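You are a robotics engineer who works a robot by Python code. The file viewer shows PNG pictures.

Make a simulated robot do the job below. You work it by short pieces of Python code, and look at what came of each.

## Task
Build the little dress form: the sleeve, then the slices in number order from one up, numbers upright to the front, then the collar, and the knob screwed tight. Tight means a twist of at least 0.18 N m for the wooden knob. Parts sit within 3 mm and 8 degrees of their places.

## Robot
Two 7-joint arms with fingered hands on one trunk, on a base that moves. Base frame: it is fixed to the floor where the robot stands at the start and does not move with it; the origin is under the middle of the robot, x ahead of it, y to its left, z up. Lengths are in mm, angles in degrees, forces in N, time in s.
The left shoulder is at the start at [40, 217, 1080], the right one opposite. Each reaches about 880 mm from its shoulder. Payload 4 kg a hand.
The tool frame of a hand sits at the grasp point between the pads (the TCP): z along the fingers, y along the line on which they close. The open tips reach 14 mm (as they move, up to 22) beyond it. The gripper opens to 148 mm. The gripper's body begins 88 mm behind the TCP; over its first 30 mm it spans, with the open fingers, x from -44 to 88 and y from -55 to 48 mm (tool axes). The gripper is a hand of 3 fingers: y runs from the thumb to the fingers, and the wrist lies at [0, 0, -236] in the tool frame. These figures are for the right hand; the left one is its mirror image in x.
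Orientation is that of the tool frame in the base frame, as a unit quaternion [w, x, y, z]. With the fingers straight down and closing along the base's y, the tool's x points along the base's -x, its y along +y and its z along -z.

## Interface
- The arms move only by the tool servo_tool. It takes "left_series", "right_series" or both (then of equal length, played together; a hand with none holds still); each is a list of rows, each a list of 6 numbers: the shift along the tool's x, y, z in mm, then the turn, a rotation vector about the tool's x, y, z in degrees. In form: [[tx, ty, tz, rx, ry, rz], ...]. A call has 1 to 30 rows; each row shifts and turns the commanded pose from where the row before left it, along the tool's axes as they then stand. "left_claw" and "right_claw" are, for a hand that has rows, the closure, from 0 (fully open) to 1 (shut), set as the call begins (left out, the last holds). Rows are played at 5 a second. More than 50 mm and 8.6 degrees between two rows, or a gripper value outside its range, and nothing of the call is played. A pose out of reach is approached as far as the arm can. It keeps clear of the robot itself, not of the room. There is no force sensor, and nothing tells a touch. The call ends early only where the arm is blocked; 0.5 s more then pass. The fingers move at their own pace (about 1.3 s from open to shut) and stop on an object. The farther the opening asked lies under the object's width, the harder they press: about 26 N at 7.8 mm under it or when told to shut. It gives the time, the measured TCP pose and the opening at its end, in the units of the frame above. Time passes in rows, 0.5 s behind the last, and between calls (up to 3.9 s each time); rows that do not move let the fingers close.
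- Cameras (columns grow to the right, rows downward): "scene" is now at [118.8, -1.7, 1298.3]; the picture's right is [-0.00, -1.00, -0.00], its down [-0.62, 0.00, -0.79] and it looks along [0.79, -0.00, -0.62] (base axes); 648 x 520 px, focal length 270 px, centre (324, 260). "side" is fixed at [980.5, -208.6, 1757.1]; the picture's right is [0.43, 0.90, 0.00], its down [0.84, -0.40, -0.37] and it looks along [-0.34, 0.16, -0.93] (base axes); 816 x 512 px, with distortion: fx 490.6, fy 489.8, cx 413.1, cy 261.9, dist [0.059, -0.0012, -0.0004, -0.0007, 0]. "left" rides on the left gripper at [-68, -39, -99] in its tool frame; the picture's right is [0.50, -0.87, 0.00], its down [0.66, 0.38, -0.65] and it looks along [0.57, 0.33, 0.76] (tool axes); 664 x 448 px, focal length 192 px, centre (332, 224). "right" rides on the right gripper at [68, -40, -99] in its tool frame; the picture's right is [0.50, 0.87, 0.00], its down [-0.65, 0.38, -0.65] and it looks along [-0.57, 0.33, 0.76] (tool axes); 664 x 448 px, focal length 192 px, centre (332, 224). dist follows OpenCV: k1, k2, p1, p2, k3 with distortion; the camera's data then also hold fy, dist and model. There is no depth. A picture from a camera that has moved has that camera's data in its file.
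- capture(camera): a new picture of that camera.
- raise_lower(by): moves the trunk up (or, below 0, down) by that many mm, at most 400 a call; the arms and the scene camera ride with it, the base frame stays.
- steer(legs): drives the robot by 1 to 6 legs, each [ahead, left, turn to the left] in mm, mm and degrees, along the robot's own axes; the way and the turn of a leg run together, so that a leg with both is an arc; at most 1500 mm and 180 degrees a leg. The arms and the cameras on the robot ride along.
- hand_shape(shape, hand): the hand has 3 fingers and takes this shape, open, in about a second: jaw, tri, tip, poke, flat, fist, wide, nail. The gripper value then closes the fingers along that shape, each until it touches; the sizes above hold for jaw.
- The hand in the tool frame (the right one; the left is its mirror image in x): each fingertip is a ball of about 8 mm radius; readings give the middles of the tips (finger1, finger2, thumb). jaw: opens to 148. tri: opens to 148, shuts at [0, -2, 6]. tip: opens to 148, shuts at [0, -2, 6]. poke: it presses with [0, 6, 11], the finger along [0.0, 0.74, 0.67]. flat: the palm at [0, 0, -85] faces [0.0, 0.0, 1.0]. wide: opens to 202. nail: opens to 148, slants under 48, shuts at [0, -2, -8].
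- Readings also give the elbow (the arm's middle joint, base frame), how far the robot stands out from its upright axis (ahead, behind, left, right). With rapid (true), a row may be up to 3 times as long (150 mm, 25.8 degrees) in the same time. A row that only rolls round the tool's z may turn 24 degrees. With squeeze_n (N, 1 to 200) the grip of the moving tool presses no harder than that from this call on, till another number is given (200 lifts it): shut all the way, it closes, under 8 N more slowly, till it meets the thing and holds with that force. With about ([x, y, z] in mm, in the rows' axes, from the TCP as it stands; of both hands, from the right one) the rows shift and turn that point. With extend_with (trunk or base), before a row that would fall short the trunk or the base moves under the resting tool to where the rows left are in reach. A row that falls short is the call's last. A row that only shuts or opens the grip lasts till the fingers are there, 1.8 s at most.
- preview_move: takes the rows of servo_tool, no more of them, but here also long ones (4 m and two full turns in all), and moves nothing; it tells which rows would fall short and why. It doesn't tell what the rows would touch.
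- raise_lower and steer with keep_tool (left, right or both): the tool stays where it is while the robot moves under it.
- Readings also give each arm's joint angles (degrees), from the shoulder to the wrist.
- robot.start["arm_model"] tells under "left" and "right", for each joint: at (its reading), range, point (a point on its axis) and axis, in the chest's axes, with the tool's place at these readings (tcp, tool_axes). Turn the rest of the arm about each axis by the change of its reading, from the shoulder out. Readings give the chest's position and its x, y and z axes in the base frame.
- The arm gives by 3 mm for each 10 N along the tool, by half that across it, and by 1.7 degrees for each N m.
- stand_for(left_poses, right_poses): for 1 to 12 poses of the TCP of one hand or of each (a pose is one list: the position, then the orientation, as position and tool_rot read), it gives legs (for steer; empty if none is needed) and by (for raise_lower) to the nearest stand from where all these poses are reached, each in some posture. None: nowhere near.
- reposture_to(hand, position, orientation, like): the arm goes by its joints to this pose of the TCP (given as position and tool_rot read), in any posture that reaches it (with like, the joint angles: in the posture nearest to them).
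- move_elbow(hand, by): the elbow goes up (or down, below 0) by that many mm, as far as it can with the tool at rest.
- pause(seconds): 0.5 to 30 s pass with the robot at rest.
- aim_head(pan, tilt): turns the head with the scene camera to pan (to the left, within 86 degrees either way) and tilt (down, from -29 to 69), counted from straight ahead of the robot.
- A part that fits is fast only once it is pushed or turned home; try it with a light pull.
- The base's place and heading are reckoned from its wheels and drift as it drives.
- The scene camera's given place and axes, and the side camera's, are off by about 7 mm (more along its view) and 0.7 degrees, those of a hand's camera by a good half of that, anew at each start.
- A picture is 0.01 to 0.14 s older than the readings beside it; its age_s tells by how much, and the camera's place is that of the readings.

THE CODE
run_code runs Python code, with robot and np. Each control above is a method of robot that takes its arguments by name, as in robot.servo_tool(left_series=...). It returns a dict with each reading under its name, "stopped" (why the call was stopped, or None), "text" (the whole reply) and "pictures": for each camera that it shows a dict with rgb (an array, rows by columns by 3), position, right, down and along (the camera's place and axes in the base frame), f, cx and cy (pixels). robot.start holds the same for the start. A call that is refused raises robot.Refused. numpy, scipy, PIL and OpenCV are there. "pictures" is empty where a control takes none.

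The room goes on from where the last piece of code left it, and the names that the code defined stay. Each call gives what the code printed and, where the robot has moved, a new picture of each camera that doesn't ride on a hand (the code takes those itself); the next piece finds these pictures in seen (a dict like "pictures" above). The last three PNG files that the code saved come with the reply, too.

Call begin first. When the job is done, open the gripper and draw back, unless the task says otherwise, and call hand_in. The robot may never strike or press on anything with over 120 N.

Request:
begin()

```text
The code runs in /workdir/runs/start0.
t: 0.0
left_position: [521.8, 63.4, 1030.6]
left_tool_rot: [-0.001, -0.001, 1.0, 0.001]
left_finger_gap: 148.1
left_shape: jaw
left_fingertips: [[-71.0, 40.5, 5.6], [71.8, 40.2, 6.6], [0.0, -81.6, 6.5]]
left_joint angles: [116.8, 16.9, -98.9, 79.8, -103.0, 114.9, -66.3]
left_elbow: [364.0, 292.5, 1240.3]
right_position: [378.1, -247.7, 1039.6]
right_tool_rot: [0.0, 0.0, 1.0, 0.0]
right_finger_gap: 148.0
right_shape: jaw
right_fingertips: [[71.5, 41.4, 5.9], [-71.2, 41.0, 6.5], [0.4, -82.2, 5.7]]
right_joint angles: [111.0, 51.8, -77.0, 118.2, -117.2, 139.6, 108.7]
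right_elbow: [271.3, -487.3, 1174.9]
trunk travel left (down, up): [-250.0, 256.0]
robot x, y, heading: [-0.5, -1.0, 0.1]
stands out: [616.0, 276.0, 364.0, 556.0]
chest position: [4.7, -2.2, 1080.6]
chest axes: [[1.0, 0.0, -0.0045], [0.0, 1.0, 0.001], [0.0045, -0.001, 1.0]]
head pan, tilt: [-0.2, 37.8]
at 0 s; pictures: scene, side
```

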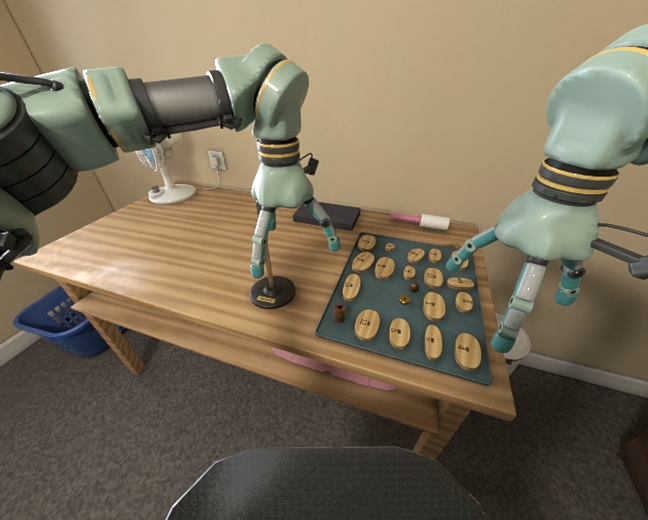

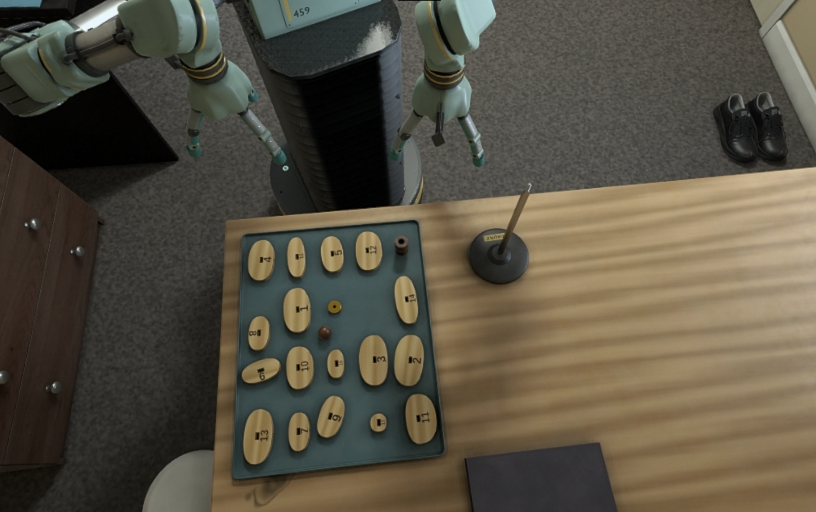

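```python
import numpy as np, cv2, json
from PIL import Image
print(robot.start.keys())
for k,v in robot.start['pictures'].items():
    print(k,{a:(b if a!='rgb' else b.shape) for a,b in v.items()})
print(robot.start['arm_model'])
def zoom(pic,box,s,name):
    im=pic['rgb'] if isinstance(pic,dict) else pic
    x0,y0,x1,y1=box
    c=cv2.resize(im[y0:y1,x0:x1],None,fx=s,fy=s,interpolation=cv2.INTER_CUBIC)
    Image.fromarray(c).save(name)
P=robot.start['pictures']
zoom(P['side'],(220,170,560,490),4,'a.png')
zoom(P['scene'],(230,200,510,400),5,'b.png')
```

```text
dict_keys(['stopped', 'text', 't', 'left_position', 'left_tool_rot', 'left_finger_gap', 'left_shape', 'left_fingertips', 'left_joint angles', 'left_elbow', 'right_position', 'right_tool_rot', 'right_finger_gap', 'right_shape', 'right_fingertips', 'right_joint angles', 'right_elbow', 'trunk travel left (down, up)', 'robot x, y, heading', 'stands out', 'chest position', 'chest axes', 'head pan, tilt', 'pictures', 'arm_model'])
scene {'position': array([ 118.8,   -1.7, 1298.3]), 'right': array([-0.0039, -1.    , -0.001 ]), 'down': array([-0.616 ,  0.0032, -0.7878]), 'along': array([ 0.7878, -0.0025, -0.616 ]), 'f': 270.3, 'cx': 324.0, 'cy': 260.0, 'age_s': 0.037, 'rgb': (520, 648, 3)}
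right {'position': array([ 311. , -287.7, 1139.6]), 'right': array([-0.4983,  0.867 ,  0.0011]), 'down': array([0.657 , 0.3767, 0.653 ]), 'along': array([ 0.5657,  0.326 , -0.7573]), 'f': 192.0, 'cx': 332.0, 'cy': 224.0, 'age_s': 0.021, 'rgb': (448, 664, 3)}
left {'position': array([ 590.6,   23.7, 1129.2]), 'right': array([-0.4986, -0.8669, -0.001 ]), 'down': array([-0.6556,  0.3762,  0.6548]), 'along': array([-0.5672,  0.327 , -0.7559]), 'f': 192.0, 'cx': 332.0, 'cy': 224.0, 'age_s': 0.036, 'rgb': (448, 664, 3)}
side {'position': array([ 980.5, -208.6, 1757.1]), 'right': array([0.4284, 0.9036, 0.    ]), 'down': array([ 0.8379, -0.3973, -0.3743]), 'along': array([-0.3382,  0.1604, -0.9273]), 'f': 490.6, 'cx': 413.1, 'cy': 261.9, 'fy': 489.8, 'dist': array([ 0.059 , -0.0012, -0.0004, -0.0007,  0.    ]), 'model': 'radial', 'age_s': 0.027, 'rgb': (512, 816, 3)}
{'left': {'at': [116.77, 16.89, -98.89, 79.83, -103.01, 114.93, -66.25], 'range': [[-66.0, 170.0], [-23.0, 147.0], [-147.0, 147.0], [2.0, 144.0], [-164.0, 164.0], [-164.0, 164.0], [-172.0, 172.0]], 'point': [[35.2, 147.5, 0.8], [35.2, 217.6, 0.8], [128.6, 249.5, 48.4], [356.3, 295.5, 159.3], [421.7, 230.9, 178.4], [510.7, 64.9, 191.8], [511.1, 64.8, 136.8]], 'axis': [[0.0, -1.0, 0.001], [-0.4544, 0.0009, 0.8908], [-0.8524, -0.2909, -0.4346], [0.409, 0.147, -0.9006], [-0.4712, 0.8792, -0.0705], [0.3439, 0.7935, 0.5021], [-0.0079, 0.001, 1.0]], 'slides': [False, False, False, False, False, False, False], 'tcp': [512.5, 64.6, -43.9], 'tool_axes': [[-1.0, -0.001, -0.0079], [-0.001, 1.0, -0.001], [0.0079, -0.001, -1.0]]}, 'right': {'at': [111.04, 51.81, -77.03, 118.25, -117.22, 139.62, 108.7], 'range': [[-66.0, 170.0], [-23.0, 147.0], [-147.0, 147.0], [2.0, 144.0], [-164.0, 164.0], [-164.0, 164.0], [-172.0, 172.0]], 'point':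 [[35.2, -145.3, 1.1], [35.2, -215.5, 1.2], [98.3, -301.6, 25.9], [264.6, -484.3, 98.1], [314.1, -416.3, 139.7], [367.8, -245.7, 200.5], [368.2, -245.8, 145.5]], 'axis': [[0.0, -1.0, 0.001], [0.3632, -0.0009, -0.9317], [0.576, -0.7858, 0.2253], [-0.5183, -0.1379, 0.844], [0.2842, 0.903, 0.3221], [-0.2736, 0.8196, -0.5034], [0.008, -0.0013, -1.0]], 'slides': [False, False, False, False, False, False, False], 'tcp': [369.6, -246.0, -35.2], 'tool_axes': [[-1.0, 0.0, -0.008], [0.0, 1.0, -0.0013], [0.008, -0.0013, -1.0]]}}
at 0 s; pictures: a.png, b.png
```

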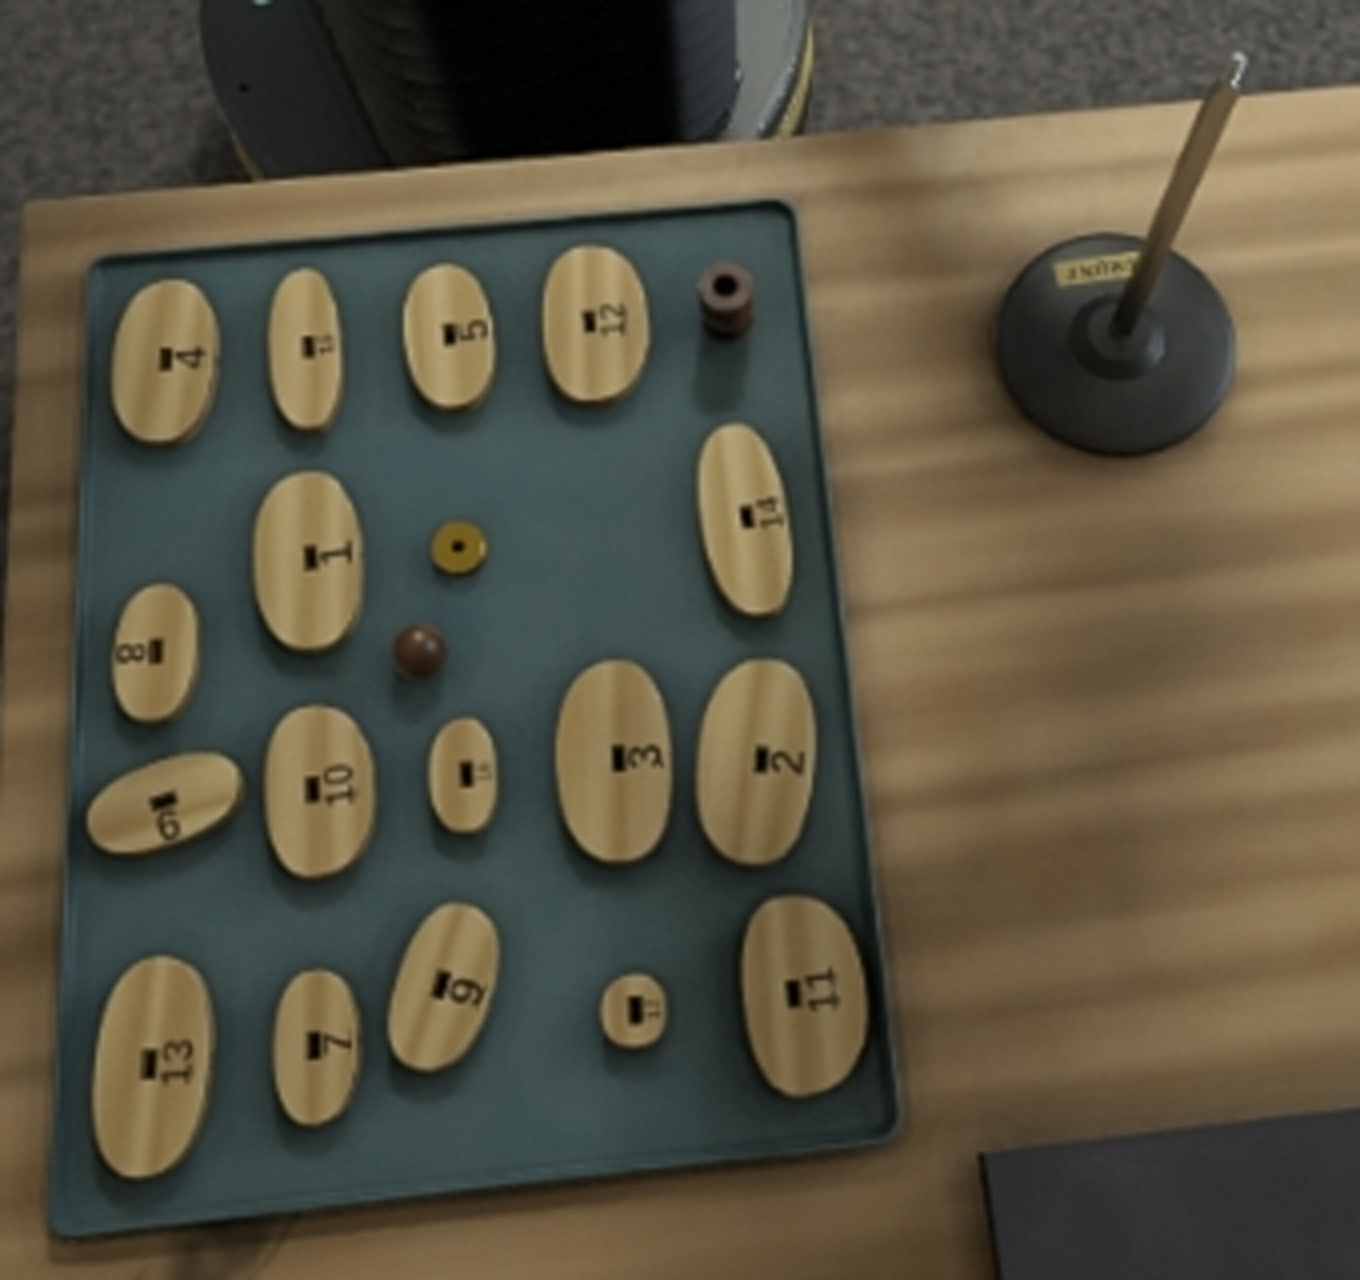

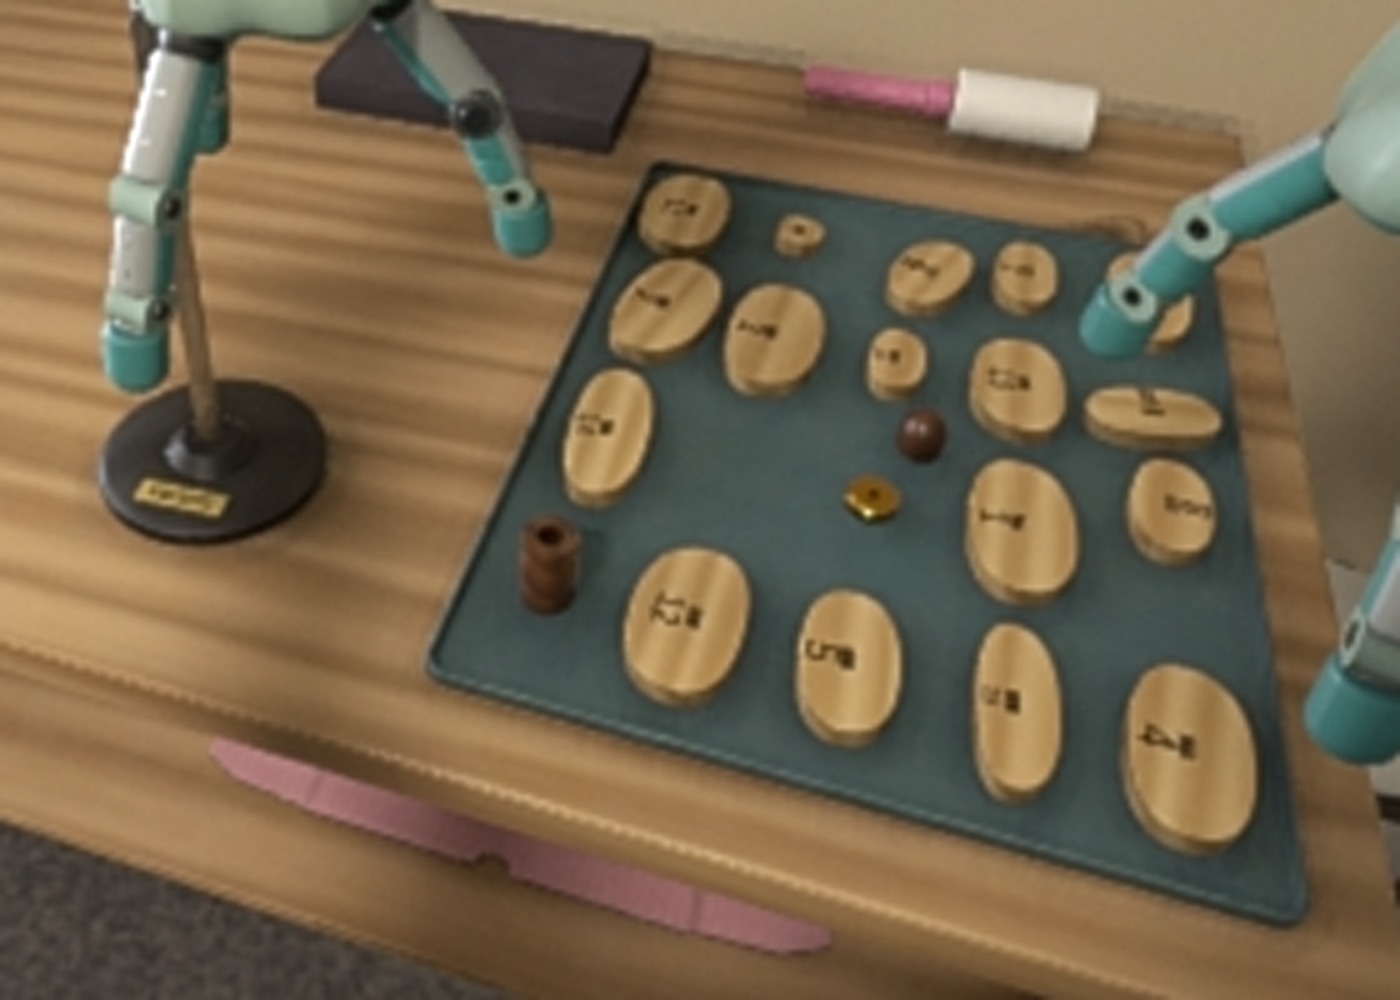

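```python
zoom(P['left'],(0,0,664,448),2,'a.png')
zoom(P['right'],(0,0,664,448),2,'b.png')
print(robot.start['text'])
```

```text
t: 0.0
left_position: [521.8, 63.4, 1030.6]
left_tool_rot: [-0.001, -0.001, 1.0, 0.001]
left_finger_gap: 148.1
left_shape: jaw
left_fingertips: [[-71.0, 40.5, 5.6], [71.8, 40.2, 6.6], [0.0, -81.6, 6.5]]
left_joint angles: [116.8, 16.9, -98.9, 79.8, -103.0, 114.9, -66.3]
left_elbow: [364.0, 292.5, 1240.3]
right_position: [378.1, -247.7, 1039.6]
right_tool_rot: [0.0, 0.0, 1.0, 0.0]
right_finger_gap: 148.0
right_shape: jaw
right_fingertips: [[71.5, 41.4, 5.9], [-71.2, 41.0, 6.5], [0.4, -82.2, 5.7]]
right_joint angles: [111.0, 51.8, -77.0, 118.2, -117.2, 139.6, 108.7]
right_elbow: [271.3, -487.3, 1174.9]
trunk travel left (down, up): [-250.0, 256.0]
robot x, y, heading: [-0.5, -1.0, 0.1]
stands out: [616.0, 276.0, 364.0, 556.0]
chest position: [4.7, -2.2, 1080.6]
chest axes: [[1.0, 0.0, -0.0045], [0.0, 1.0, 0.001], [0.0045, -0.001, 1.0]]
head pan, tilt: [-0.2, 37.8]
at 0 s; pictures: a.png, b.png
```

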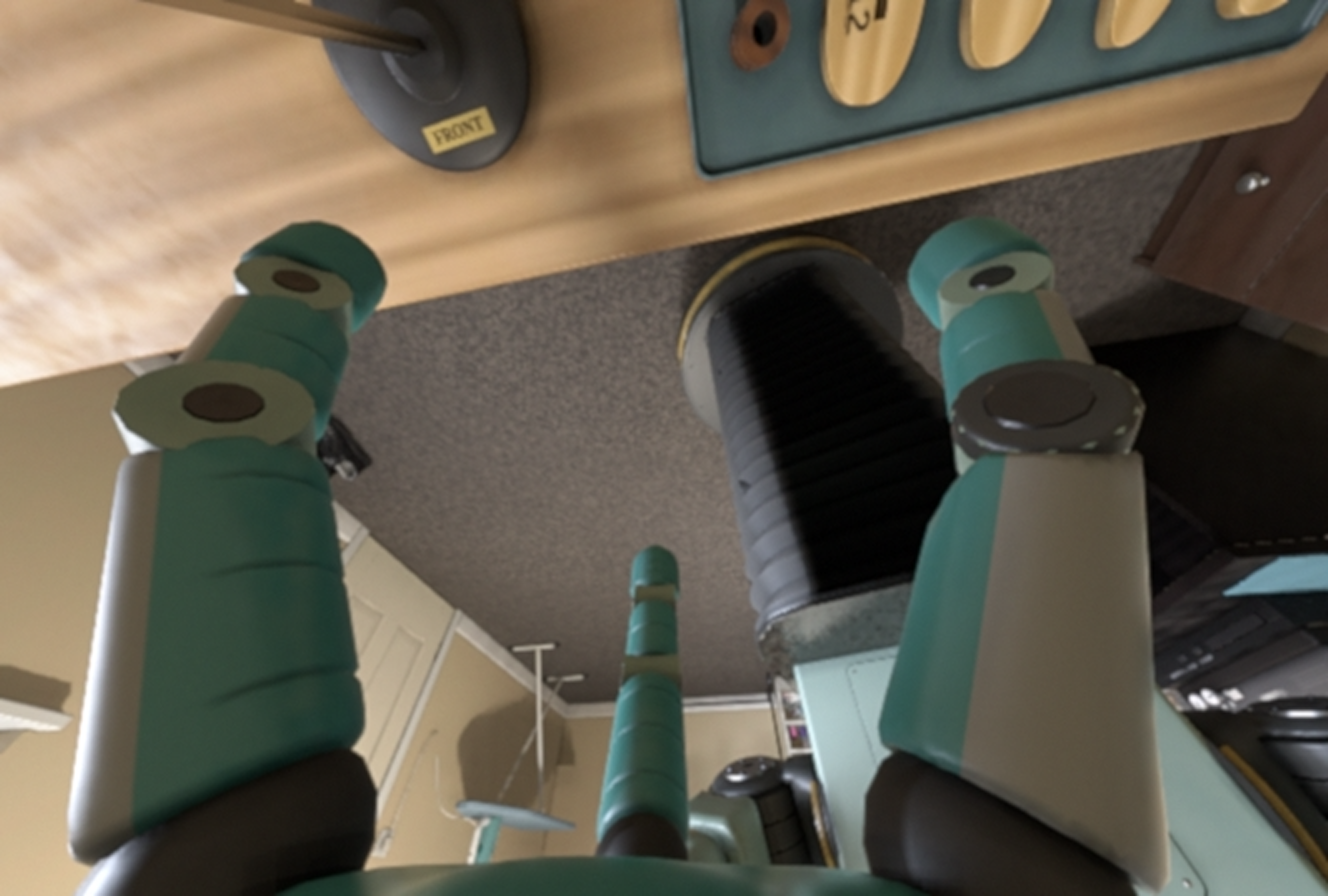

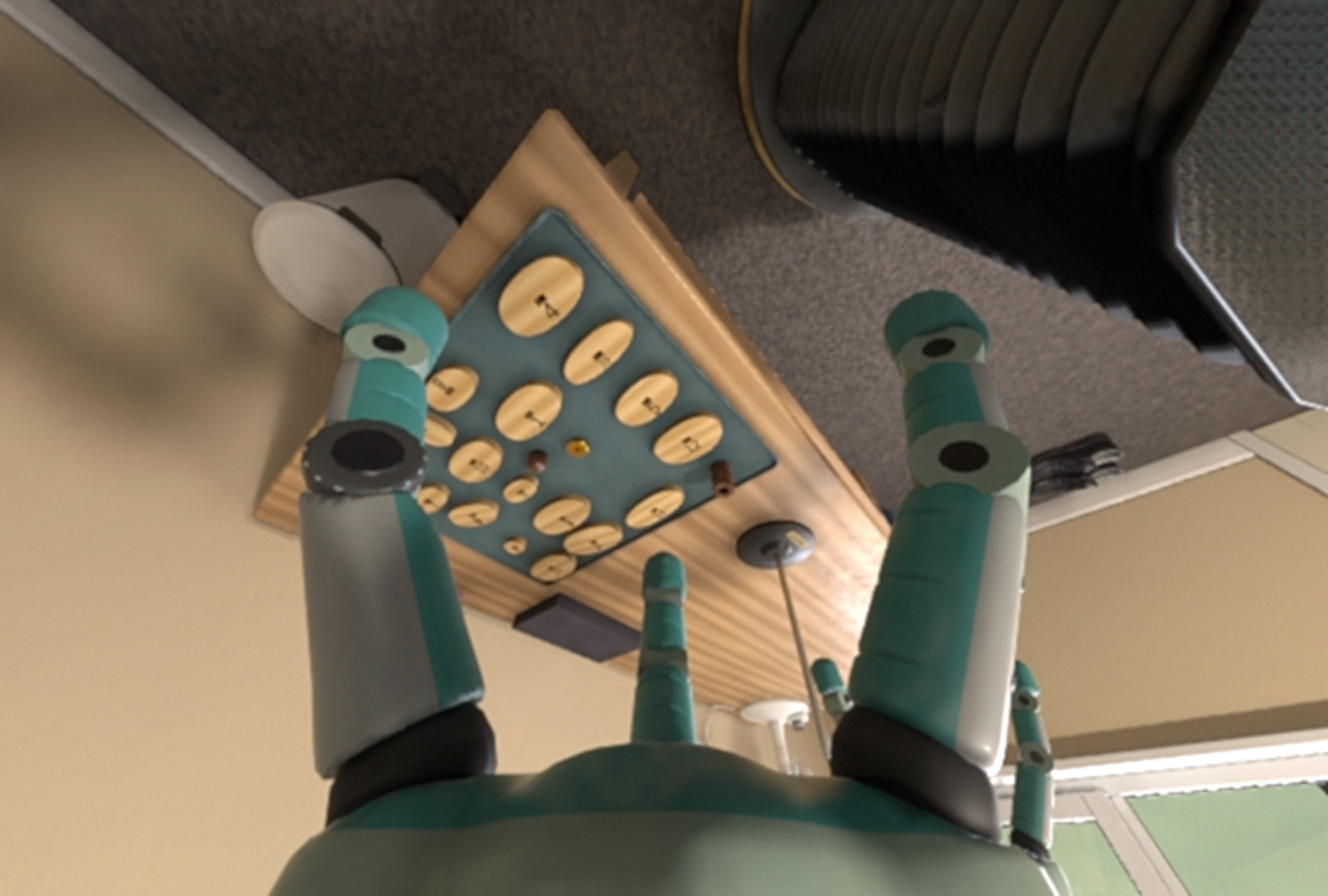

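```python
from scipy.spatial.transform import Rotation as Rot
from scipy.optimize import least_squares
np.set_printoptions(precision=2,suppress=True,linewidth=160)
def Kof(p): return np.array([[p['f'],0,p['cx']],[0,p.get('fy',p['f']),p['cy']],[0,0,1.]])
def Rof(p):
    M=np.array([p['right'],p['down'],p['along']],float)
    u,s,vt=np.linalg.svd(M); return u@vt
def ray(p,uv):
    uv=np.array(uv,float).reshape(-1,1,2)
    d=np.array(p.get('dist',np.zeros(5)),float)
    n=cv2.undistortPoints(uv,Kof(p),d).reshape(-1,2)
    v=np.c_[n,np.ones(len(n))]@Rof(p)
    v/=np.linalg.norm(v,axis=1)[:,None]
    return v if len(v)>1 else v[0]
def proj(p,X):
    X=np.array(X,float).reshape(-1,3)
    c=(X-p['position'])@Rof(p).T
    uv,_=cv2.projectPoints(c,np.zeros(3),np.zeros(3),Kof(p),np.array(p.get('dist',np.zeros(5)),float))
    uv=uv.reshape(-1,2)
    return uv if len(uv)>1 else uv[0]
def onz(p,uv,z):
    v=np.atleast_2d(ray(p,uv)); o=np.array(p['position'])
    r=o+v*((z-o[2])/v[:,2])[:,None]
    return r if len(r)>1 else r[0]
def tri(obs):
    A=np.zeros((3,3));b=np.zeros(3)
    for p,uv in obs:
        v=ray(p,uv);M=np.eye(3)-np.outer(v,v);A+=M;b+=M@p['position']
    X=np.linalg.solve(A,b)
    return X,[np.round(proj(p,X)-uv,1) for p,uv in obs]
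sd=lambda x,y:(220+x/4-.375,170+y/4-.375)
sc=lambda x,y:(230+x/5-.4,200+y/5-.4)
h2=lambda x,y:(x/2-.25,y/2-.25)
print('collar',tri([(P['side'],sd(458,546)),(P['scene'],sc(873,494)),(P['right'],h2(579,447))]))
print('knob',tri([(P['side'],sd(419,651)),(P['scene'],sc(921,436)),(P['right'],h2(538,461))]))
print('sleeve top',tri([(P['side'],sd(725,286)),(P['scene'],sc(549,535)),(P['right'],h2(724,490)),(P['left'],h2(764,30))]))
print('4',tri([(P['side'],sd(166,359)),(P['scene'],sc(1187,747)),(P['right'],h2(540,300))]))
print('1',tri([(P['side'],sd(311,557)),(P['scene'],sc(1016,520)),(P['right'],h2(529,414))]))
print('post base',tri([(P['side'],sd(1122,330)),(P['scene'],sc(206,436)),(P['right'],h2(779,552)),(P['left'],h2(418,45))]))
print('tray corner',tri([(P['side'],sd(790,203)),(P['scene'],sc(430,672)),(P['right'],h2(776,466)),(P['left'],h2(703,177))]))
X,_=tri([(P['side'],sd(1122,330)),(P['scene'],sc(206,436)),(P['right'],h2(779,552)),(P['left'],h2(418,45))])
for h in range(200,340,20): print(h,proj(P['side'],X+[0,0,h]), sd(1240,56),sd(1228,90))
print(onz(P['side'],[sd(25,203),(816,167),(212,511)],750))
```

```text
collar (array([ 638.47, -225.21,  763.36]), [array([ 2.2, -0.6]), array([ 1. , -1.6]), array([-0.1, -2. ])])
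knob (array([ 683.27, -263.42,  766.14]), [array([ 2.6, -0.7]), array([ 1.1, -2.1]), array([ 0.1, -2.5])])
sleeve top (array([583.76, -43.6 , 798.75]), [array([2.5, 2.4]), array([ 0.9, -3.7]), array([-0.3, -1.8]), array([ 1.7, 12.6])])
4 (array([ 477.2 , -326.85,  769.76]), [array([2.8, 0.1]), array([ 1. , -2.6]), array([ 0. , -3.9])])
1 (array([ 614.18, -295.5 ,  769.04]), [array([ 2.7, -0.3]), array([ 1.4, -1.8]), array([ 0.2, -2.3])])
post base (array([687.3 , 146.02, 769.04]), [array([2.2, 2.1]), array([ 1. , -3.3]), array([-0.4, -0.8]), array([ 8.5, 12.9])])
tray corner (array([535.53,  16.81, 759.33]), [array([1.7, 2.3]), array([ 0.4, -5.2]), array([ 0.9, -3.5]), array([1.8, 5.9])])
200 [521.2  211.14] (529.625, 183.625) (526.625, 192.125)
220 [523.53 205.81] (529.625, 183.625) (526.625, 192.125)
240 [525.98 200.23] (529.625, 183.625) (526.625, 192.125)
260 [528.53 194.41] (529.625, 183.625) (526.625, 192.125)
280 [531.21 188.31] (529.625, 183.625) (526.625, 192.125)
300 [534.01 181.92] (529.625, 183.625) (526.625, 192.125)
320 [536.96 175.21] (529.625, 183.625) (526.625, 192.125)
[[ 339.24 -374.75  750.  ]
 [ 798.26  907.2   750.  ]
 [ 896.1  -569.06  750.  ]]
at 0 s; pictures: none, as the robot has not moved
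```

```python
S=dict(robot.start)
def upd(r):
    global S
    for k,v in r.items():
        if k!='pictures': S[k]=v
    if r.get('stopped'): print('STOPPED:',r['stopped'])
    return r
def q2R(q): return Rot.from_quat([q[1],q[2],q[3],q[0]]).as_matrix()
def R2q(R):
    q=Rot.from_matrix(R).as_quat(); return [float(q[3]),float(q[0]),float(q[1]),float(q[2])]
def Rz(a): return Rot.from_euler('z',a,degrees=True).as_matrix()
D0=np.diag([-1.,1,-1])
def Rdown(yaw): return Rz(yaw)@D0
def pose(h): return np.array(S[h+'_position'],float),q2R(S[h+'_tool_rot'])
def yawof(R):
    M=R@D0; return np.degrees(np.arctan2(M[1,0]-M[0,1],M[0,0]+M[1,1]))
r=upd(robot.raise_lower(by=120)); print(r['text'])
U=np.array([.941,-.337,0]);V=np.array([.337,.941,0])
pts=[[687,146,1100],[477,-327,770],[584,-44,780]]+[list(onz(P['side'],sd(*a),770)) for a in [(150,1065),(794,994)]]
print(np.array(pts))
print(robot.stand_for(right_poses=[[list(map(float,p)),R2q(Rdown(0))] for p in pts]) if False else '')
try:
    print(robot.stand_for(right_poses=[list(map(float,p))+R2q(Rdown(0)) for p in pts]))
except Exception as e: print(e)
```

```text
t: 2.1
left_position: [523.3, 62.4, 1149.7]
left_tool_rot: [-0.001, -0.001, 1.0, 0.001]
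left_finger_gap: 148.1
left_shape: jaw
left_fingertips: [[-71.0, 40.5, 5.6], [71.8, 40.2, 6.6], [0.0, -81.6, 6.5]]
left_joint angles: [116.5, 16.9, -98.8, 80.0, -103.2, 114.9, -66.0]
left_elbow: [363.7, 292.8, 1356.4]
right_position: [378.8, -247.7, 1158.5]
right_tool_rot: [0.0, 0.0, 1.0, 0.001]
right_finger_gap: 148.0
right_shape: jaw
right_fingertips: [[71.5, 41.4, 5.9], [-71.2, 41.0, 6.5], [0.4, -82.2, 5.7]]
right_joint angles: [110.6, 51.9, -76.8, 118.6, -117.1, 139.4, 109.1]
right_elbow: [270.8, -486.9, 1296.5]
trunk travel left (down, up): [-370.0, 136.0]
robot x, y, heading: [-0.5, -1.0, 0.1]
stands out: [617.0, 276.0, 364.0, 557.0]
chest position: [6.1, -1.2, 1199.3]
chest axes: [[1.0, 0.0, -0.0048], [0.0, 1.0, 0.001], [0.0048, -0.001, 1.0]]
head pan, tilt: [-0.2, 37.8]
[[ 687.    146.   1100.  ]
 [ 477.   -327.    770.  ]
 [ 584.    -44.    780.  ]
 [ 813.82 -453.23  770.  ]
 [ 916.3  -167.43  770.  ]]

{'stopped': None, 'text': 'legs: [[150.0, -75.0, 0.0], [0.0, 0.0, 60.0]]\nby: 0.0', 'legs': [[150.0, -75.0, 0.0], [0.0, 0.0, 60.0]], 'by': 0.0, 'pictures': {}}
at 2 s; pictures: scene, side
```

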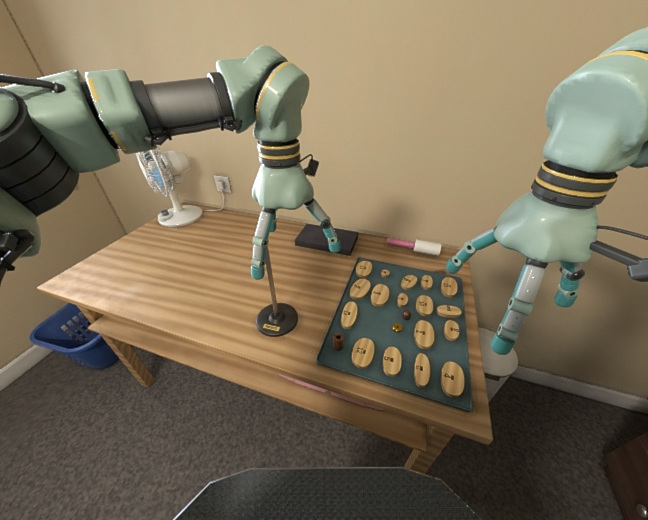

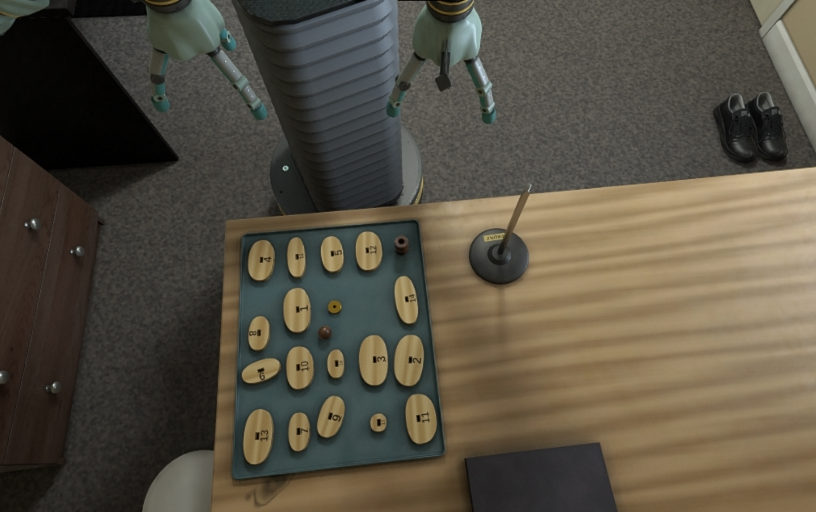

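```python
AM=robot.start['arm_model']
def fk_chest(h,q,full=False):
    m=AM[h]; R=np.eye(3); t=np.zeros(3); pts=[]
    for i in range(7):
        a=np.array(m['axis'][i]);a/=np.linalg.norm(a);p=np.array(m['point'][i])
        pts.append(R@p+t)
        Ri=Rot.from_rotvec(a*np.radians(q[i]-m['at'][i])).as_matrix()
        t=t+R@(p-Ri@p); R=R@Ri
    T=np.array(m['tool_axes']).T
    out=(R@np.array(m['tcp'])+t,R@T)
    return out+(np.array(pts),) if full else out
def chest(): return np.array(S['chest position']),np.array(S['chest axes']).T
for h in('left','right'):
    p,R=fk_chest(h,S[h+'_joint angles']);c,C=chest();print(c+C@p,pose(h)[0])
def ik(h,p,R,q0,c=None,C=None,w=0.02):
    if c is None:c,C=chest()
    pc=C.T@(np.array(p)-c);Rc=C.T@R
    rg=np.array(AM[h]['range'])
    q0=np.clip(q0,rg[:,0]+3.1,rg[:,1]-3.1)
    def f(q):
        a,B=fk_chest(h,q)
        return np.r_[a-pc,Rot.from_matrix(B.T@Rc).as_rotvec()*300,(q-q0)*w]
    s=least_squares(f,q0,bounds=(rg[:,0]+3,rg[:,1]-3))
    return s.x,np.linalg.norm(s.fun[:6])
m=AM['right'];pp=np.array(m['point'])
print(np.linalg.norm(pp[3]-pp[1]),np.linalg.norm(pp[5]-pp[3]))
q0=np.array(S['right_joint angles'])
for q4 in (2,10,20,30,40,144):
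    q=q0.copy();q[3]=q4;_,_,pt=fk_chest('right',q,True);print(q4,np.linalg.norm(pt[5]-pt[1]))
zoom(P['side'],(220,0,460,230),4,'a.png')
print(tri([(P['side'],(303,78)),(P['scene'],(405,447))]),tri([(P['side'],(384,57)),(P['scene'],(247,447))]))
```

```text
[ 518.18   63.28 1150.85] [ 523.3   62.4 1149.7]
[ 374.51 -246.74 1159.83] [ 378.8 -247.7 1158.5]
366.42517653676583 279.4028632637826
2 643.91865939
10 645.8086874709213
20 643.827529111305
30 637.0367028767365
40 625.4908230297993
144 269.09657758655595
(array([224.53, -95.02, 954.05]), [array([2.2, 0. ]), array([4.3, 1.2])]) (array([229.84,  82.29, 941.13]), [array([ 1.5, -0.8]), array([3. , 0.6])])
at 2 s; pictures: a.png
```

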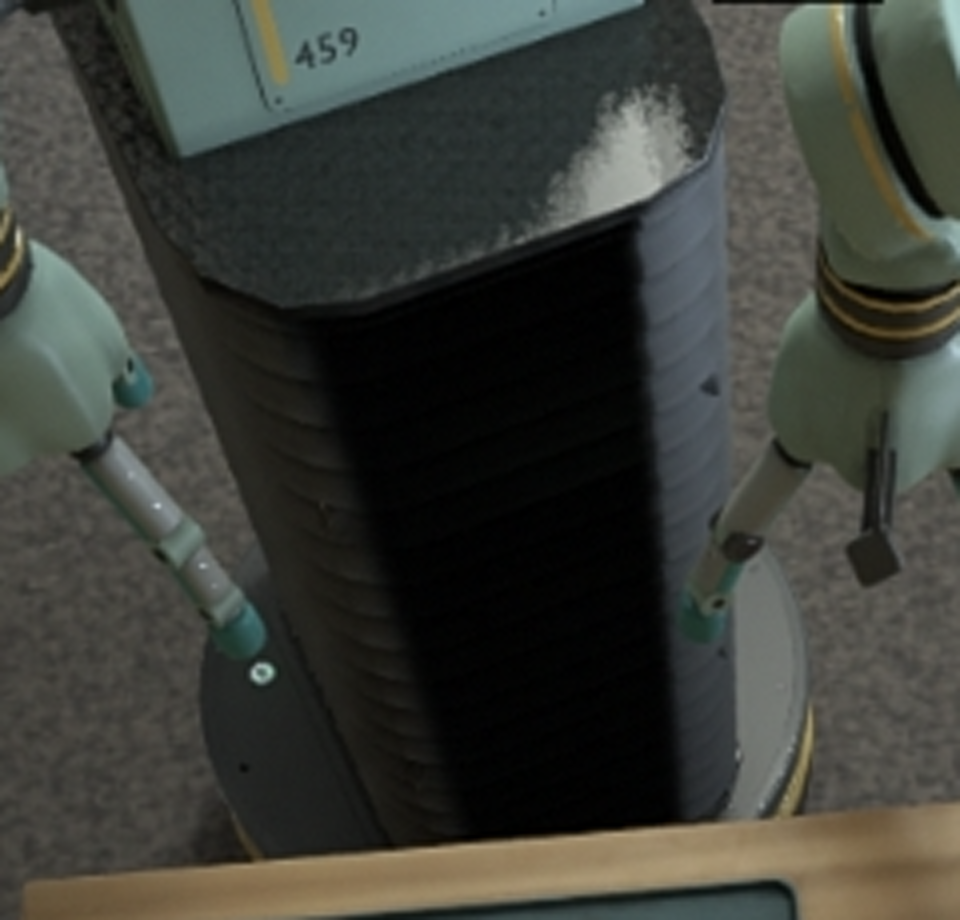

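```python
SL={4:(166,359),15:(309,346),5:(450,334),12:(590,321),14:(747,517),1:(311,557),8:(156,651),6:(163,801),10:(313,790),16:(467,773),3:(619,758),2:(762,759),13:(150,1065),7:(315,1045),9:(441,985),17:(636,1011),11:(794,994)}
SP={k:onz(P['side'],sd(*v),768) for k,v in SL.items()}
for k in sorted(SP): print(k,SP[k],round(SP[k]@U),round(SP[k]@V))
for hd,vr in [(15,170),(25,150),(35,130),(35,170)]:
    b=U*160+V*vr; print('heading',hd,b)
    for name,p,yaw in [('post',[687,146,1080],70),('post',[687,146,1000],70)]+[(k,SP[k],-20) for k in (4,5,12,13,11,1)]:
        out=[]
        for cz in (1050,1130,1200,1280):
            q,e=ik('right',p,Rdown(yaw),[80,50,-70,90,-110,120,80],c=b+[5,0,cz],C=Rz(hd))
            out.append(f"{np.round(q).astype(int)} {e:.0f}")
        print(name,*out)
```

```text
1 [ 612.02 -300.85  768.  ] 677 -77
2 [ 808.3  -133.52  768.  ] 806 147
3 [ 777.01 -198.12  768.  ] 798 75
4 [ 473.49 -332.35  768.  ] 558 -153
5 [ 525.23 -188.58  768.  ] 558 0
6 [ 698.99 -409.78  768.  ] 796 -150
7 [ 838.86 -381.48  768.  ] 918 -76
8 [ 625.15 -388.89  768.  ] 719 -155
9 [ 839.54 -318.2   768.  ] 897 -17
10 [ 725.94 -341.52  768.  ] 798 -77
11 [ 916.17 -167.35  768.  ] 919 151
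12 [ 550.79 -116.48  768.  ] 558 76
13 [ 813.48 -453.73  768.  ] 918 -153
14 [689.8  -86.44 768.  ] 678 151
15 [ 499.15 -260.28  768.  ] 557 -77
16 [ 751.15 -269.59  768.  ] 798 -1
17 [ 890.69 -238.77  768.  ] 919 75
heading 15 [207.85 106.05   0.  ]
post [ 119   21  -86   83 -114  135   52] 0 [ 108   23  -83   93 -118  129   62] 0 [ 100   25  -83   99 -122  123   68] 0 [  91   26  -85  103 -127  117   73] 0
post [ 108   23  -83   93 -118  129   62] 0 [  99   25  -83  100 -122  122   69] 0 [  91   26  -85  103 -127  117   73] 0 [  82   26  -87  102 -133  111   75] 0
4 [  87  122 -101  138 -128   97  112] 0 [  87  117 -119  133 -134   79  124] 0 [  84  107 -133  126 -138   60  138] 0 [  39   90 -109  115 -148   37  169] 0
5 [  87   91 -101  141 -127   98  145] 29 [  59   87  -93  141 -141   84  159] 8 [  39   81  -85  135 -152   77  166] 0 [  22   73  -75  123 -157   71  166] 0
12 [  73   74  -84  141 -131  106  159] 24 [  45   71  -71  141 -149  104  161] 3 [  33   67  -69  134 -157   97  161] 0 [  27   62  -73  122 -161   86  163] 0
13 [  78   67  -79   39 -126  105   64] 0 [  67   61  -75   29 -119   93   63] 0 [  61   52  -71   11 -114   85   57] 8 [  51   49  -65   11 -110   73   61] 31
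11 [  82   41  -81   44 -131  107   94] 0 [  74   37  -78   36 -129   97   94] 0 [  70   26  -78   11 -122   86   85] 2 [  62   24  -73   11 -120   75   89] 26
1 [  74   97  -86  121 -123   95  121] 0 [  64   93  -92  117 -124   77  130] 0 [  52   87  -91  111 -125   64  137] 0 [  35   79  -83  100 -127   55  140] 0
heading 25 [201.11  87.23   0.  ]
post [ 120   30  -87   89 -116  138   56] 0 [ 109   33  -83   99 -119  131   66] 0 [  99   35  -82  105 -123  125   73] 0 [  89   36  -83  108 -128  119   77] 0
post [ 109   33  -83   99 -119  131   66] 0 [  98   35  -82  105 -123  125   73] 0 [  89   36  -83  108 -128  119   77] 0 [  80   36  -85  108 -134  112   80] 0
4 [  92  137 -102  141 -131  102  108] 0 [  95  135 -122  136 -139   88  115] 0 [ 105  134 -138  129 -147   82  117] 0 [  70  100 -144  116 -145   32  169] 21
5 [ 103  105 -115  141 -128  103  140] 48 [  84   98 -122  141 -140   78  161] 25 [ -41   81   -8  139 -157   78  169] 0 [ -17   74  -38  126 -161   71  169] 2
12 [  91   84 -105  141 -125   97  163] 44 [  38   80  -68  141 -144   93  169] 22 [  12   73  -53  138 -160   94  169] 0 [  10   67  -59  125 -161   83  169] 7
13 [  70   84  -77   52 -119  100   72] 0 [  56   79  -76   45 -106   86   74] 0 [  46   70  -68   32 -103   80   69] 0 [  41   57  -60   11 -102   73   60] 15
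11 [  78   56  -77   58 -132  108  101] 0 [  68   53  -74   52 -129   98  103] 0 [  62   47  -72   41 -125   88  101] 0 [  59   33  -72   11 -117   76   88] 6
1 [  83  111  -96  126 -124   94  122] 0 [  77  106 -108  122 -125   74  133] 0 [  63   97 -110  115 -125   55  146] 0 [  39   87  -98  104 -127   41  156] 0
heading 35 [194.37  68.41   0.  ]
post [ 121   40  -88   94 -118  141   60] 0 [ 109   43  -83  104 -121  134   70] 0 [  99   45  -81  110 -124  128   76] 0 [  88   46  -81  113 -129  121   81] 0
post [ 109   43  -83  104 -121  134   70] 0 [  98   45  -81  111 -125  127   77] 0 [  88   46  -81  113 -129  121   81] 0 [  78   46  -82  113 -135  113   84] 0
4 [  56  144 -106  141 -114   54  128] 5 [  84  144 -123  137 -136   74  122] 0 [  97  144 -137  130 -145   74  121] 0 [  66  108 -144  117 -140   27  169] 45
5 [ 106  120 -113  141 -131  111  131] 61 [ 116  124 -140  141 -148  102  138] 38 [  92  108 -144  140 -152   70  169] 23 [ -49   68   -7  127 -161   69  169] 10
12 [ 107   97 -121  141 -125  100  159] 61 [ 110   97 -144  141 -138   83  169] 41 [ -27   71  -14  141 -161   94  169] 6 [ -19   67  -30  126 -161   81  169] 16
13 [  73   98  -90   59 -107   93   77] 0 [ 61  92 -98  53 -86  74  79] 0 [ 36  84 -85  43 -71  65  75] 0 [ 25  64 -52  11 -91  73  58] 4
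11 [  72   71  -73   67 -129  107  106] 0 [  62   68  -71   62 -124   94  110] 0 [  54   62  -69   53 -121   85  110] 0 [  49   51  -67   33 -116   76  102] 0
1 [  91  125 -101  129 -127  100  119] 0 [  94  122 -119  125 -131   83  127] 0 [ 104  120 -138  118 -136   75  131] 0 [  76   94 -144  107 -131   31  169] 3
heading 35 [207.85 106.05   0.  ]
post [ 122   45  -86  101 -117  144   61] 0 [ 109   49  -81  111 -120  136   71] 0 [  98   51  -79  117 -123  130   77] 0 [  87   52  -79  121 -129  122   82] 0
post [ 109   49  -81  111 -120  136   71] 0 [  97   51  -79  118 -124  129   78] 0 [  87   52  -79  121 -129  122   82] 0 [  76   52  -81  120 -135  113   85] 0
4 [  43  144 -111  136 -106   35  125] 0 [  75  144 -124  132 -127   60  121] 0 [  90  144 -136  125 -137   64  118] 0 [  61  108 -144  113 -137   19  169] 45
5 [ 100  130 -108  141 -130  109  122] 53 [ 109  133 -132  141 -147  101  128] 30 [  87  112 -144  139 -155   65  169] 9 [  78  101 -144  124 -140   44  169] 62
12 [ 110  110 -120  141 -129  108  143] 64 [ 110  106 -144  141 -142   87  161] 40 [  96  104 -144  140 -148   71  169] 39 [ -35   68  -18  127 -161   75  169] 13
13 [  74   99  -93   52 -105   93   69] 0 [  59   92 -101   46  -78   73   70] 0 [ 26  82 -77  32 -66  69  63] 0 [ 19  66 -47  11 -89  72  55] 15
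11 [  71   76  -73   69 -127  105  105] 0 [  60   73  -72   65 -120   91  109] 0 [  51   67  -70   56 -117   82  109] 0 [  45   56  -66   38 -114   74  102] 0
1 [  91  130 -100  126 -127  100  110] 0 [  95  128 -118  122 -131   85  117] 0 [ 104  126 -134  115 -135   77  120] 0 [  73   97 -144  104 -127   26  165] 0
at 2 s; pictures: none, as the robot has not moved
```

```python
r=upd(robot.raise_lower(by=50))
r=upd(robot.steer(legs=[[0,0,15],[float(208*np.cos(np.radians(15))+106*np.sin(np.radians(15))),float(-208*np.sin(np.radians(15))+106*np.cos(np.radians(15))),0]]))
print(r['text'])
r=upd(robot.aim_head(pan=-25,tilt=50)); print(r['text'])
```

```text
t: 7.2
left_position: [698.9, 301.6, 1200.7]
left_tool_rot: [-0.001, -0.131, 0.991, 0.0]
left_finger_gap: 148.1
left_shape: jaw
left_fingertips: [[-71.0, 40.5, 5.6], [71.8, 40.2, 6.6], [0.0, -81.6, 6.5]]
left_joint angles: [116.9, 16.9, -98.7, 79.9, -103.1, 115.3, -66.3]
left_elbow: [483.6, 484.9, 1407.4]
right_position: [640.0, -35.2, 1208.9]
right_tool_rot: [-0.001, -0.131, 0.991, 0.001]
right_finger_gap: 148.0
right_shape: jaw
right_fingertips: [[71.5, 41.4, 5.9], [-71.2, 41.0, 6.5], [0.4, -82.2, 5.7]]
right_joint angles: [111.1, 51.8, -76.8, 118.3, -117.2, 140.0, 108.6]
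right_elbow: [598.8, -291.2, 1345.5]
trunk travel left (down, up): [-418.0, 87.0]
robot x, y, heading: [210.0, 105.6, 15.0]
stands out: [615.0, 276.0, 363.0, 556.0]
chest position: [215.9, 108.3, 1247.0]
chest axes: [[0.966, 0.2587, -0.004], [-0.2587, 0.966, 0.001], [0.0041, 0.0001, 1.0]]
head pan, tilt: [-0.2, 37.8]
t: 8.5
left_position: [697.4, 302.2, 1199.8]
left_tool_rot: [-0.001, -0.131, 0.991, 0.0]
left_finger_gap: 148.1
left_shape: jaw
left_fingertips: [[-71.0, 40.5, 5.6], [71.8, 40.2, 6.6], [0.0, -81.6, 6.5]]
left_joint angles: [116.9, 16.9, -98.8, 79.8, -103.1, 115.3, -66.4]
left_elbow: [483.6, 484.9, 1407.4]
right_position: [640.9, -35.3, 1209.3]
right_tool_rot: [-0.001, -0.131, 0.991, 0.001]
right_finger_gap: 148.0
right_shape: jaw
right_fingertips: [[71.5, 41.4, 5.9], [-71.2, 41.0, 6.5], [0.4, -82.2, 5.7]]
right_joint angles: [111.1, 51.8, -76.8, 118.2, -117.2, 140.0, 108.6]
right_elbow: [598.8, -291.2, 1345.5]
trunk travel left (down, up): [-418.0, 87.0]
robot x, y, heading: [210.0, 105.5, 15.0]
stands out: [617.0, 276.0, 363.0, 556.0]
chest position: [216.4, 108.4, 1247.0]
chest axes: [[0.966, 0.2586, -0.0045], [-0.2586, 0.966, 0.001], [0.0046, 0.0002, 1.0]]
head pan, tilt: [-25.0, 50.0]
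at 9 s; pictures: scene, side
```

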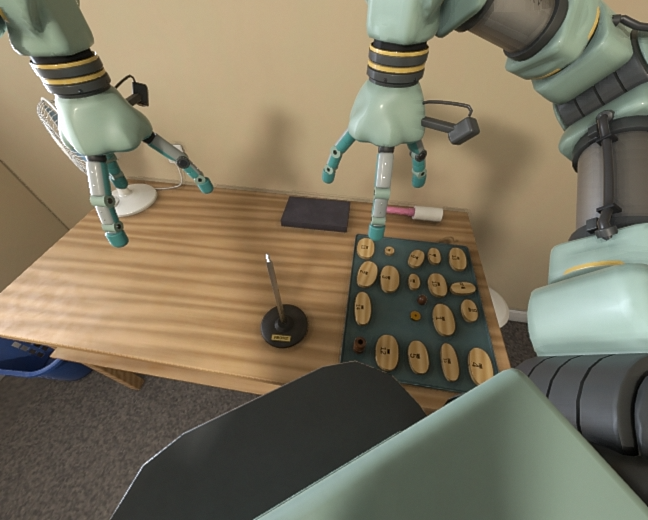

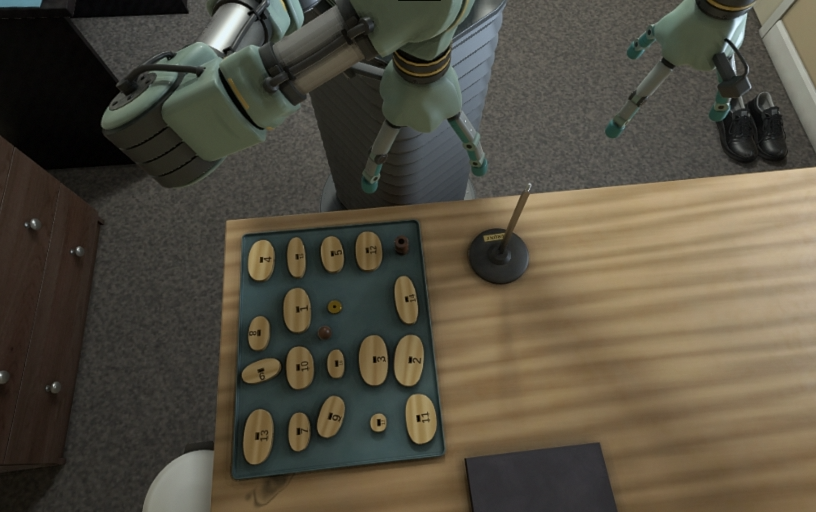

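```python
CMD={h:pose(h) for h in('left','right')}
def mkrows(p0,R0,way,step=40,rstep=7.5):
    rows=[]
    for p1,R1 in way:
        p1=np.array(p1,float)
        rv=Rot.from_matrix(R0.T@R1).as_rotvec()
        n=int(max(1,np.ceil(np.linalg.norm(p1-p0)/step-1e-6),np.ceil(np.degrees(np.linalg.norm(rv))/rstep-1e-6)))
        R=R0
        for i in range(n):
            rows.append([float(x) for x in np.r_[R.T@((p1-p0)/n),np.degrees(rv)/n]])
            R=R@Rot.from_rotvec(rv/n).as_matrix()
        p0,R0=p1,R1
    return rows
def err(h):
    p,R=pose(h);pc,Rc=CMD[h]
    return p-pc,np.degrees(Rot.from_matrix(R@Rc.T).as_rotvec())
def go(h,p=None,R=None,step=40,rstep=7.5,claw=None,via=(),hold=0,quiet=False,check=True,**kw):
    p0,R0=CMD[h]
    p=p0 if p is None else np.array(p,float)
    R=R0 if R is None else (Rdown(R) if np.isscalar(R) else R)
    way=[(a,Rdown(b) if np.isscalar(b) else b) for a,b in via]+[(p,R)]
    rows=mkrows(p0,R0,way,step,rstep)+[[0.]*6]*hold
    for i in range(0,len(rows),30):
        a={h+'_series':rows[i:i+30]}
        if claw is not None:a[h+'_claw']=float(claw)
        r=upd(robot.servo_tool(**a,**kw))
        if r.get('stopped'):
            print(r['text']); CMD[h]=pose(h); raise RuntimeError('stopped')
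    CMD[h]=(p,R)
    e,er=err(h)
    if not quiet: print(h,'at',pose(h)[0],'err',e,er,'gap',S[h+'_finger_gap'],'q',np.round(S[h+'_joint angles']).astype(int),'cz',S['chest position'][2])
    if check and (np.linalg.norm(e)>6 or np.linalg.norm(er)>3):
        print(r['text']); raise RuntimeError('off')
    return r
def prev(h,way):
    p0,R0=CMD[h]
    way=[(a,Rdown(b) if np.isscalar(b) else b) for a,b in way]
    r=robot.preview_move(**{h+'_series':mkrows(p0,R0,way,2000,170)}); print(r['text']); return r
LOG=[]
def cap(c,tag=''):
    r=robot.capture(camera=c); p=r['pictures'][c]; upd(r)
    p=dict(p); p['cam']=c; p['tag']=tag
    if c in('left','right'): p['tcp']=pose(c); p['cmd']=CMD[c]; p['tips']=np.array(S[c+'_fingertips'])
    LOG.append(p); return p
def save(p,name,s=2): zoom(p,(0,0,p['rgb'].shape[1],p['rgb'].shape[0]),s,name)
prev('left',[([560,470,1200],15)])
go('left',[560,470,1200],15)
prev('right',[([687,146,1200],70),([687,146,1120],70)])
r=go('right',[687,146,1130],70,via=[([687,146,1200],70)])
print(r['text'],r['pictures'].keys())
p=cap('right');save(p,'a.png')
```

```text
every row is in reach
left fingertips at the last pose, as now bent (base frame): [[618.0, 529.0, 1196.0], [480.0, 492.0, 1195.0], [581.0, 392.0, 1195.0]]
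left at [ 558.7  471.1 1202.9] err [-1.3  1.1  2.9] [-0.01  0.11  0.17] gap 148.1 q [ 126   50 -103  108 -105  120  -74] cz 1248.3
every row is in reach
right fingertips at the last pose, as now bent (base frame): [[623.0, 95.0, 1115.0], [672.0, 228.0, 1115.0], [763.0, 119.0, 1115.0]]
right at [ 687.2  146.4 1131.3] err [0.2 0.4 1.3] [-0.28 -0.2   0.05] gap 148.0 q [ 103   25  -85  101 -118  121   71] cz 1248.4
t: 14.3
left_position: [558.6, 471.4, 1202.9]
left_tool_rot: [-0.001, -0.131, 0.991, -0.001]
left_finger_gap: 148.1
left_shape: jaw
left_fingertips: [[-71.0, 40.5, 5.6], [71.8, 40.2, 6.6], [0.0, -81.6, 6.5]]
left_joint angles: [126.0, 49.8, -103.4, 108.2, -104.6, 119.5, -73.4]
left_elbow: [334.7, 633.7, 1395.1]
right_position: [687.2, 146.4, 1131.3]
right_tool_rot: [0.0, -0.574, 0.819, -0.003]
right_finger_gap: 148.0
right_shape: jaw
right_fingertips: [[71.5, 41.4, 5.9], [-71.2, 41.0, 6.5], [0.4, -82.2, 5.7]]
right_joint angles: [102.8, 25.4, -85.4, 101.2, -118.1, 120.7, 70.8]
right_elbow: [660.1, -132.3, 1329.5]
right joints allow a turn about the tool's z of: [130.0, -250.0]
trunk travel left (down, up): [-418.0, 87.0]
robot x, y, heading: [210.0, 105.6, 15.0]
stands out: [548.0, 276.0, 550.0, 407.0]
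chest position: [216.3, 109.3, 1248.4]
chest axes: [[0.966, 0.2586, -0.0044], [-0.2586, 0.966, -0.0007], [0.004, 0.0018, 1.0]]
head pan, tilt: [-25.0, 50.0] dict_keys([])
at 14 s; pictures: scene, side, a.png
```

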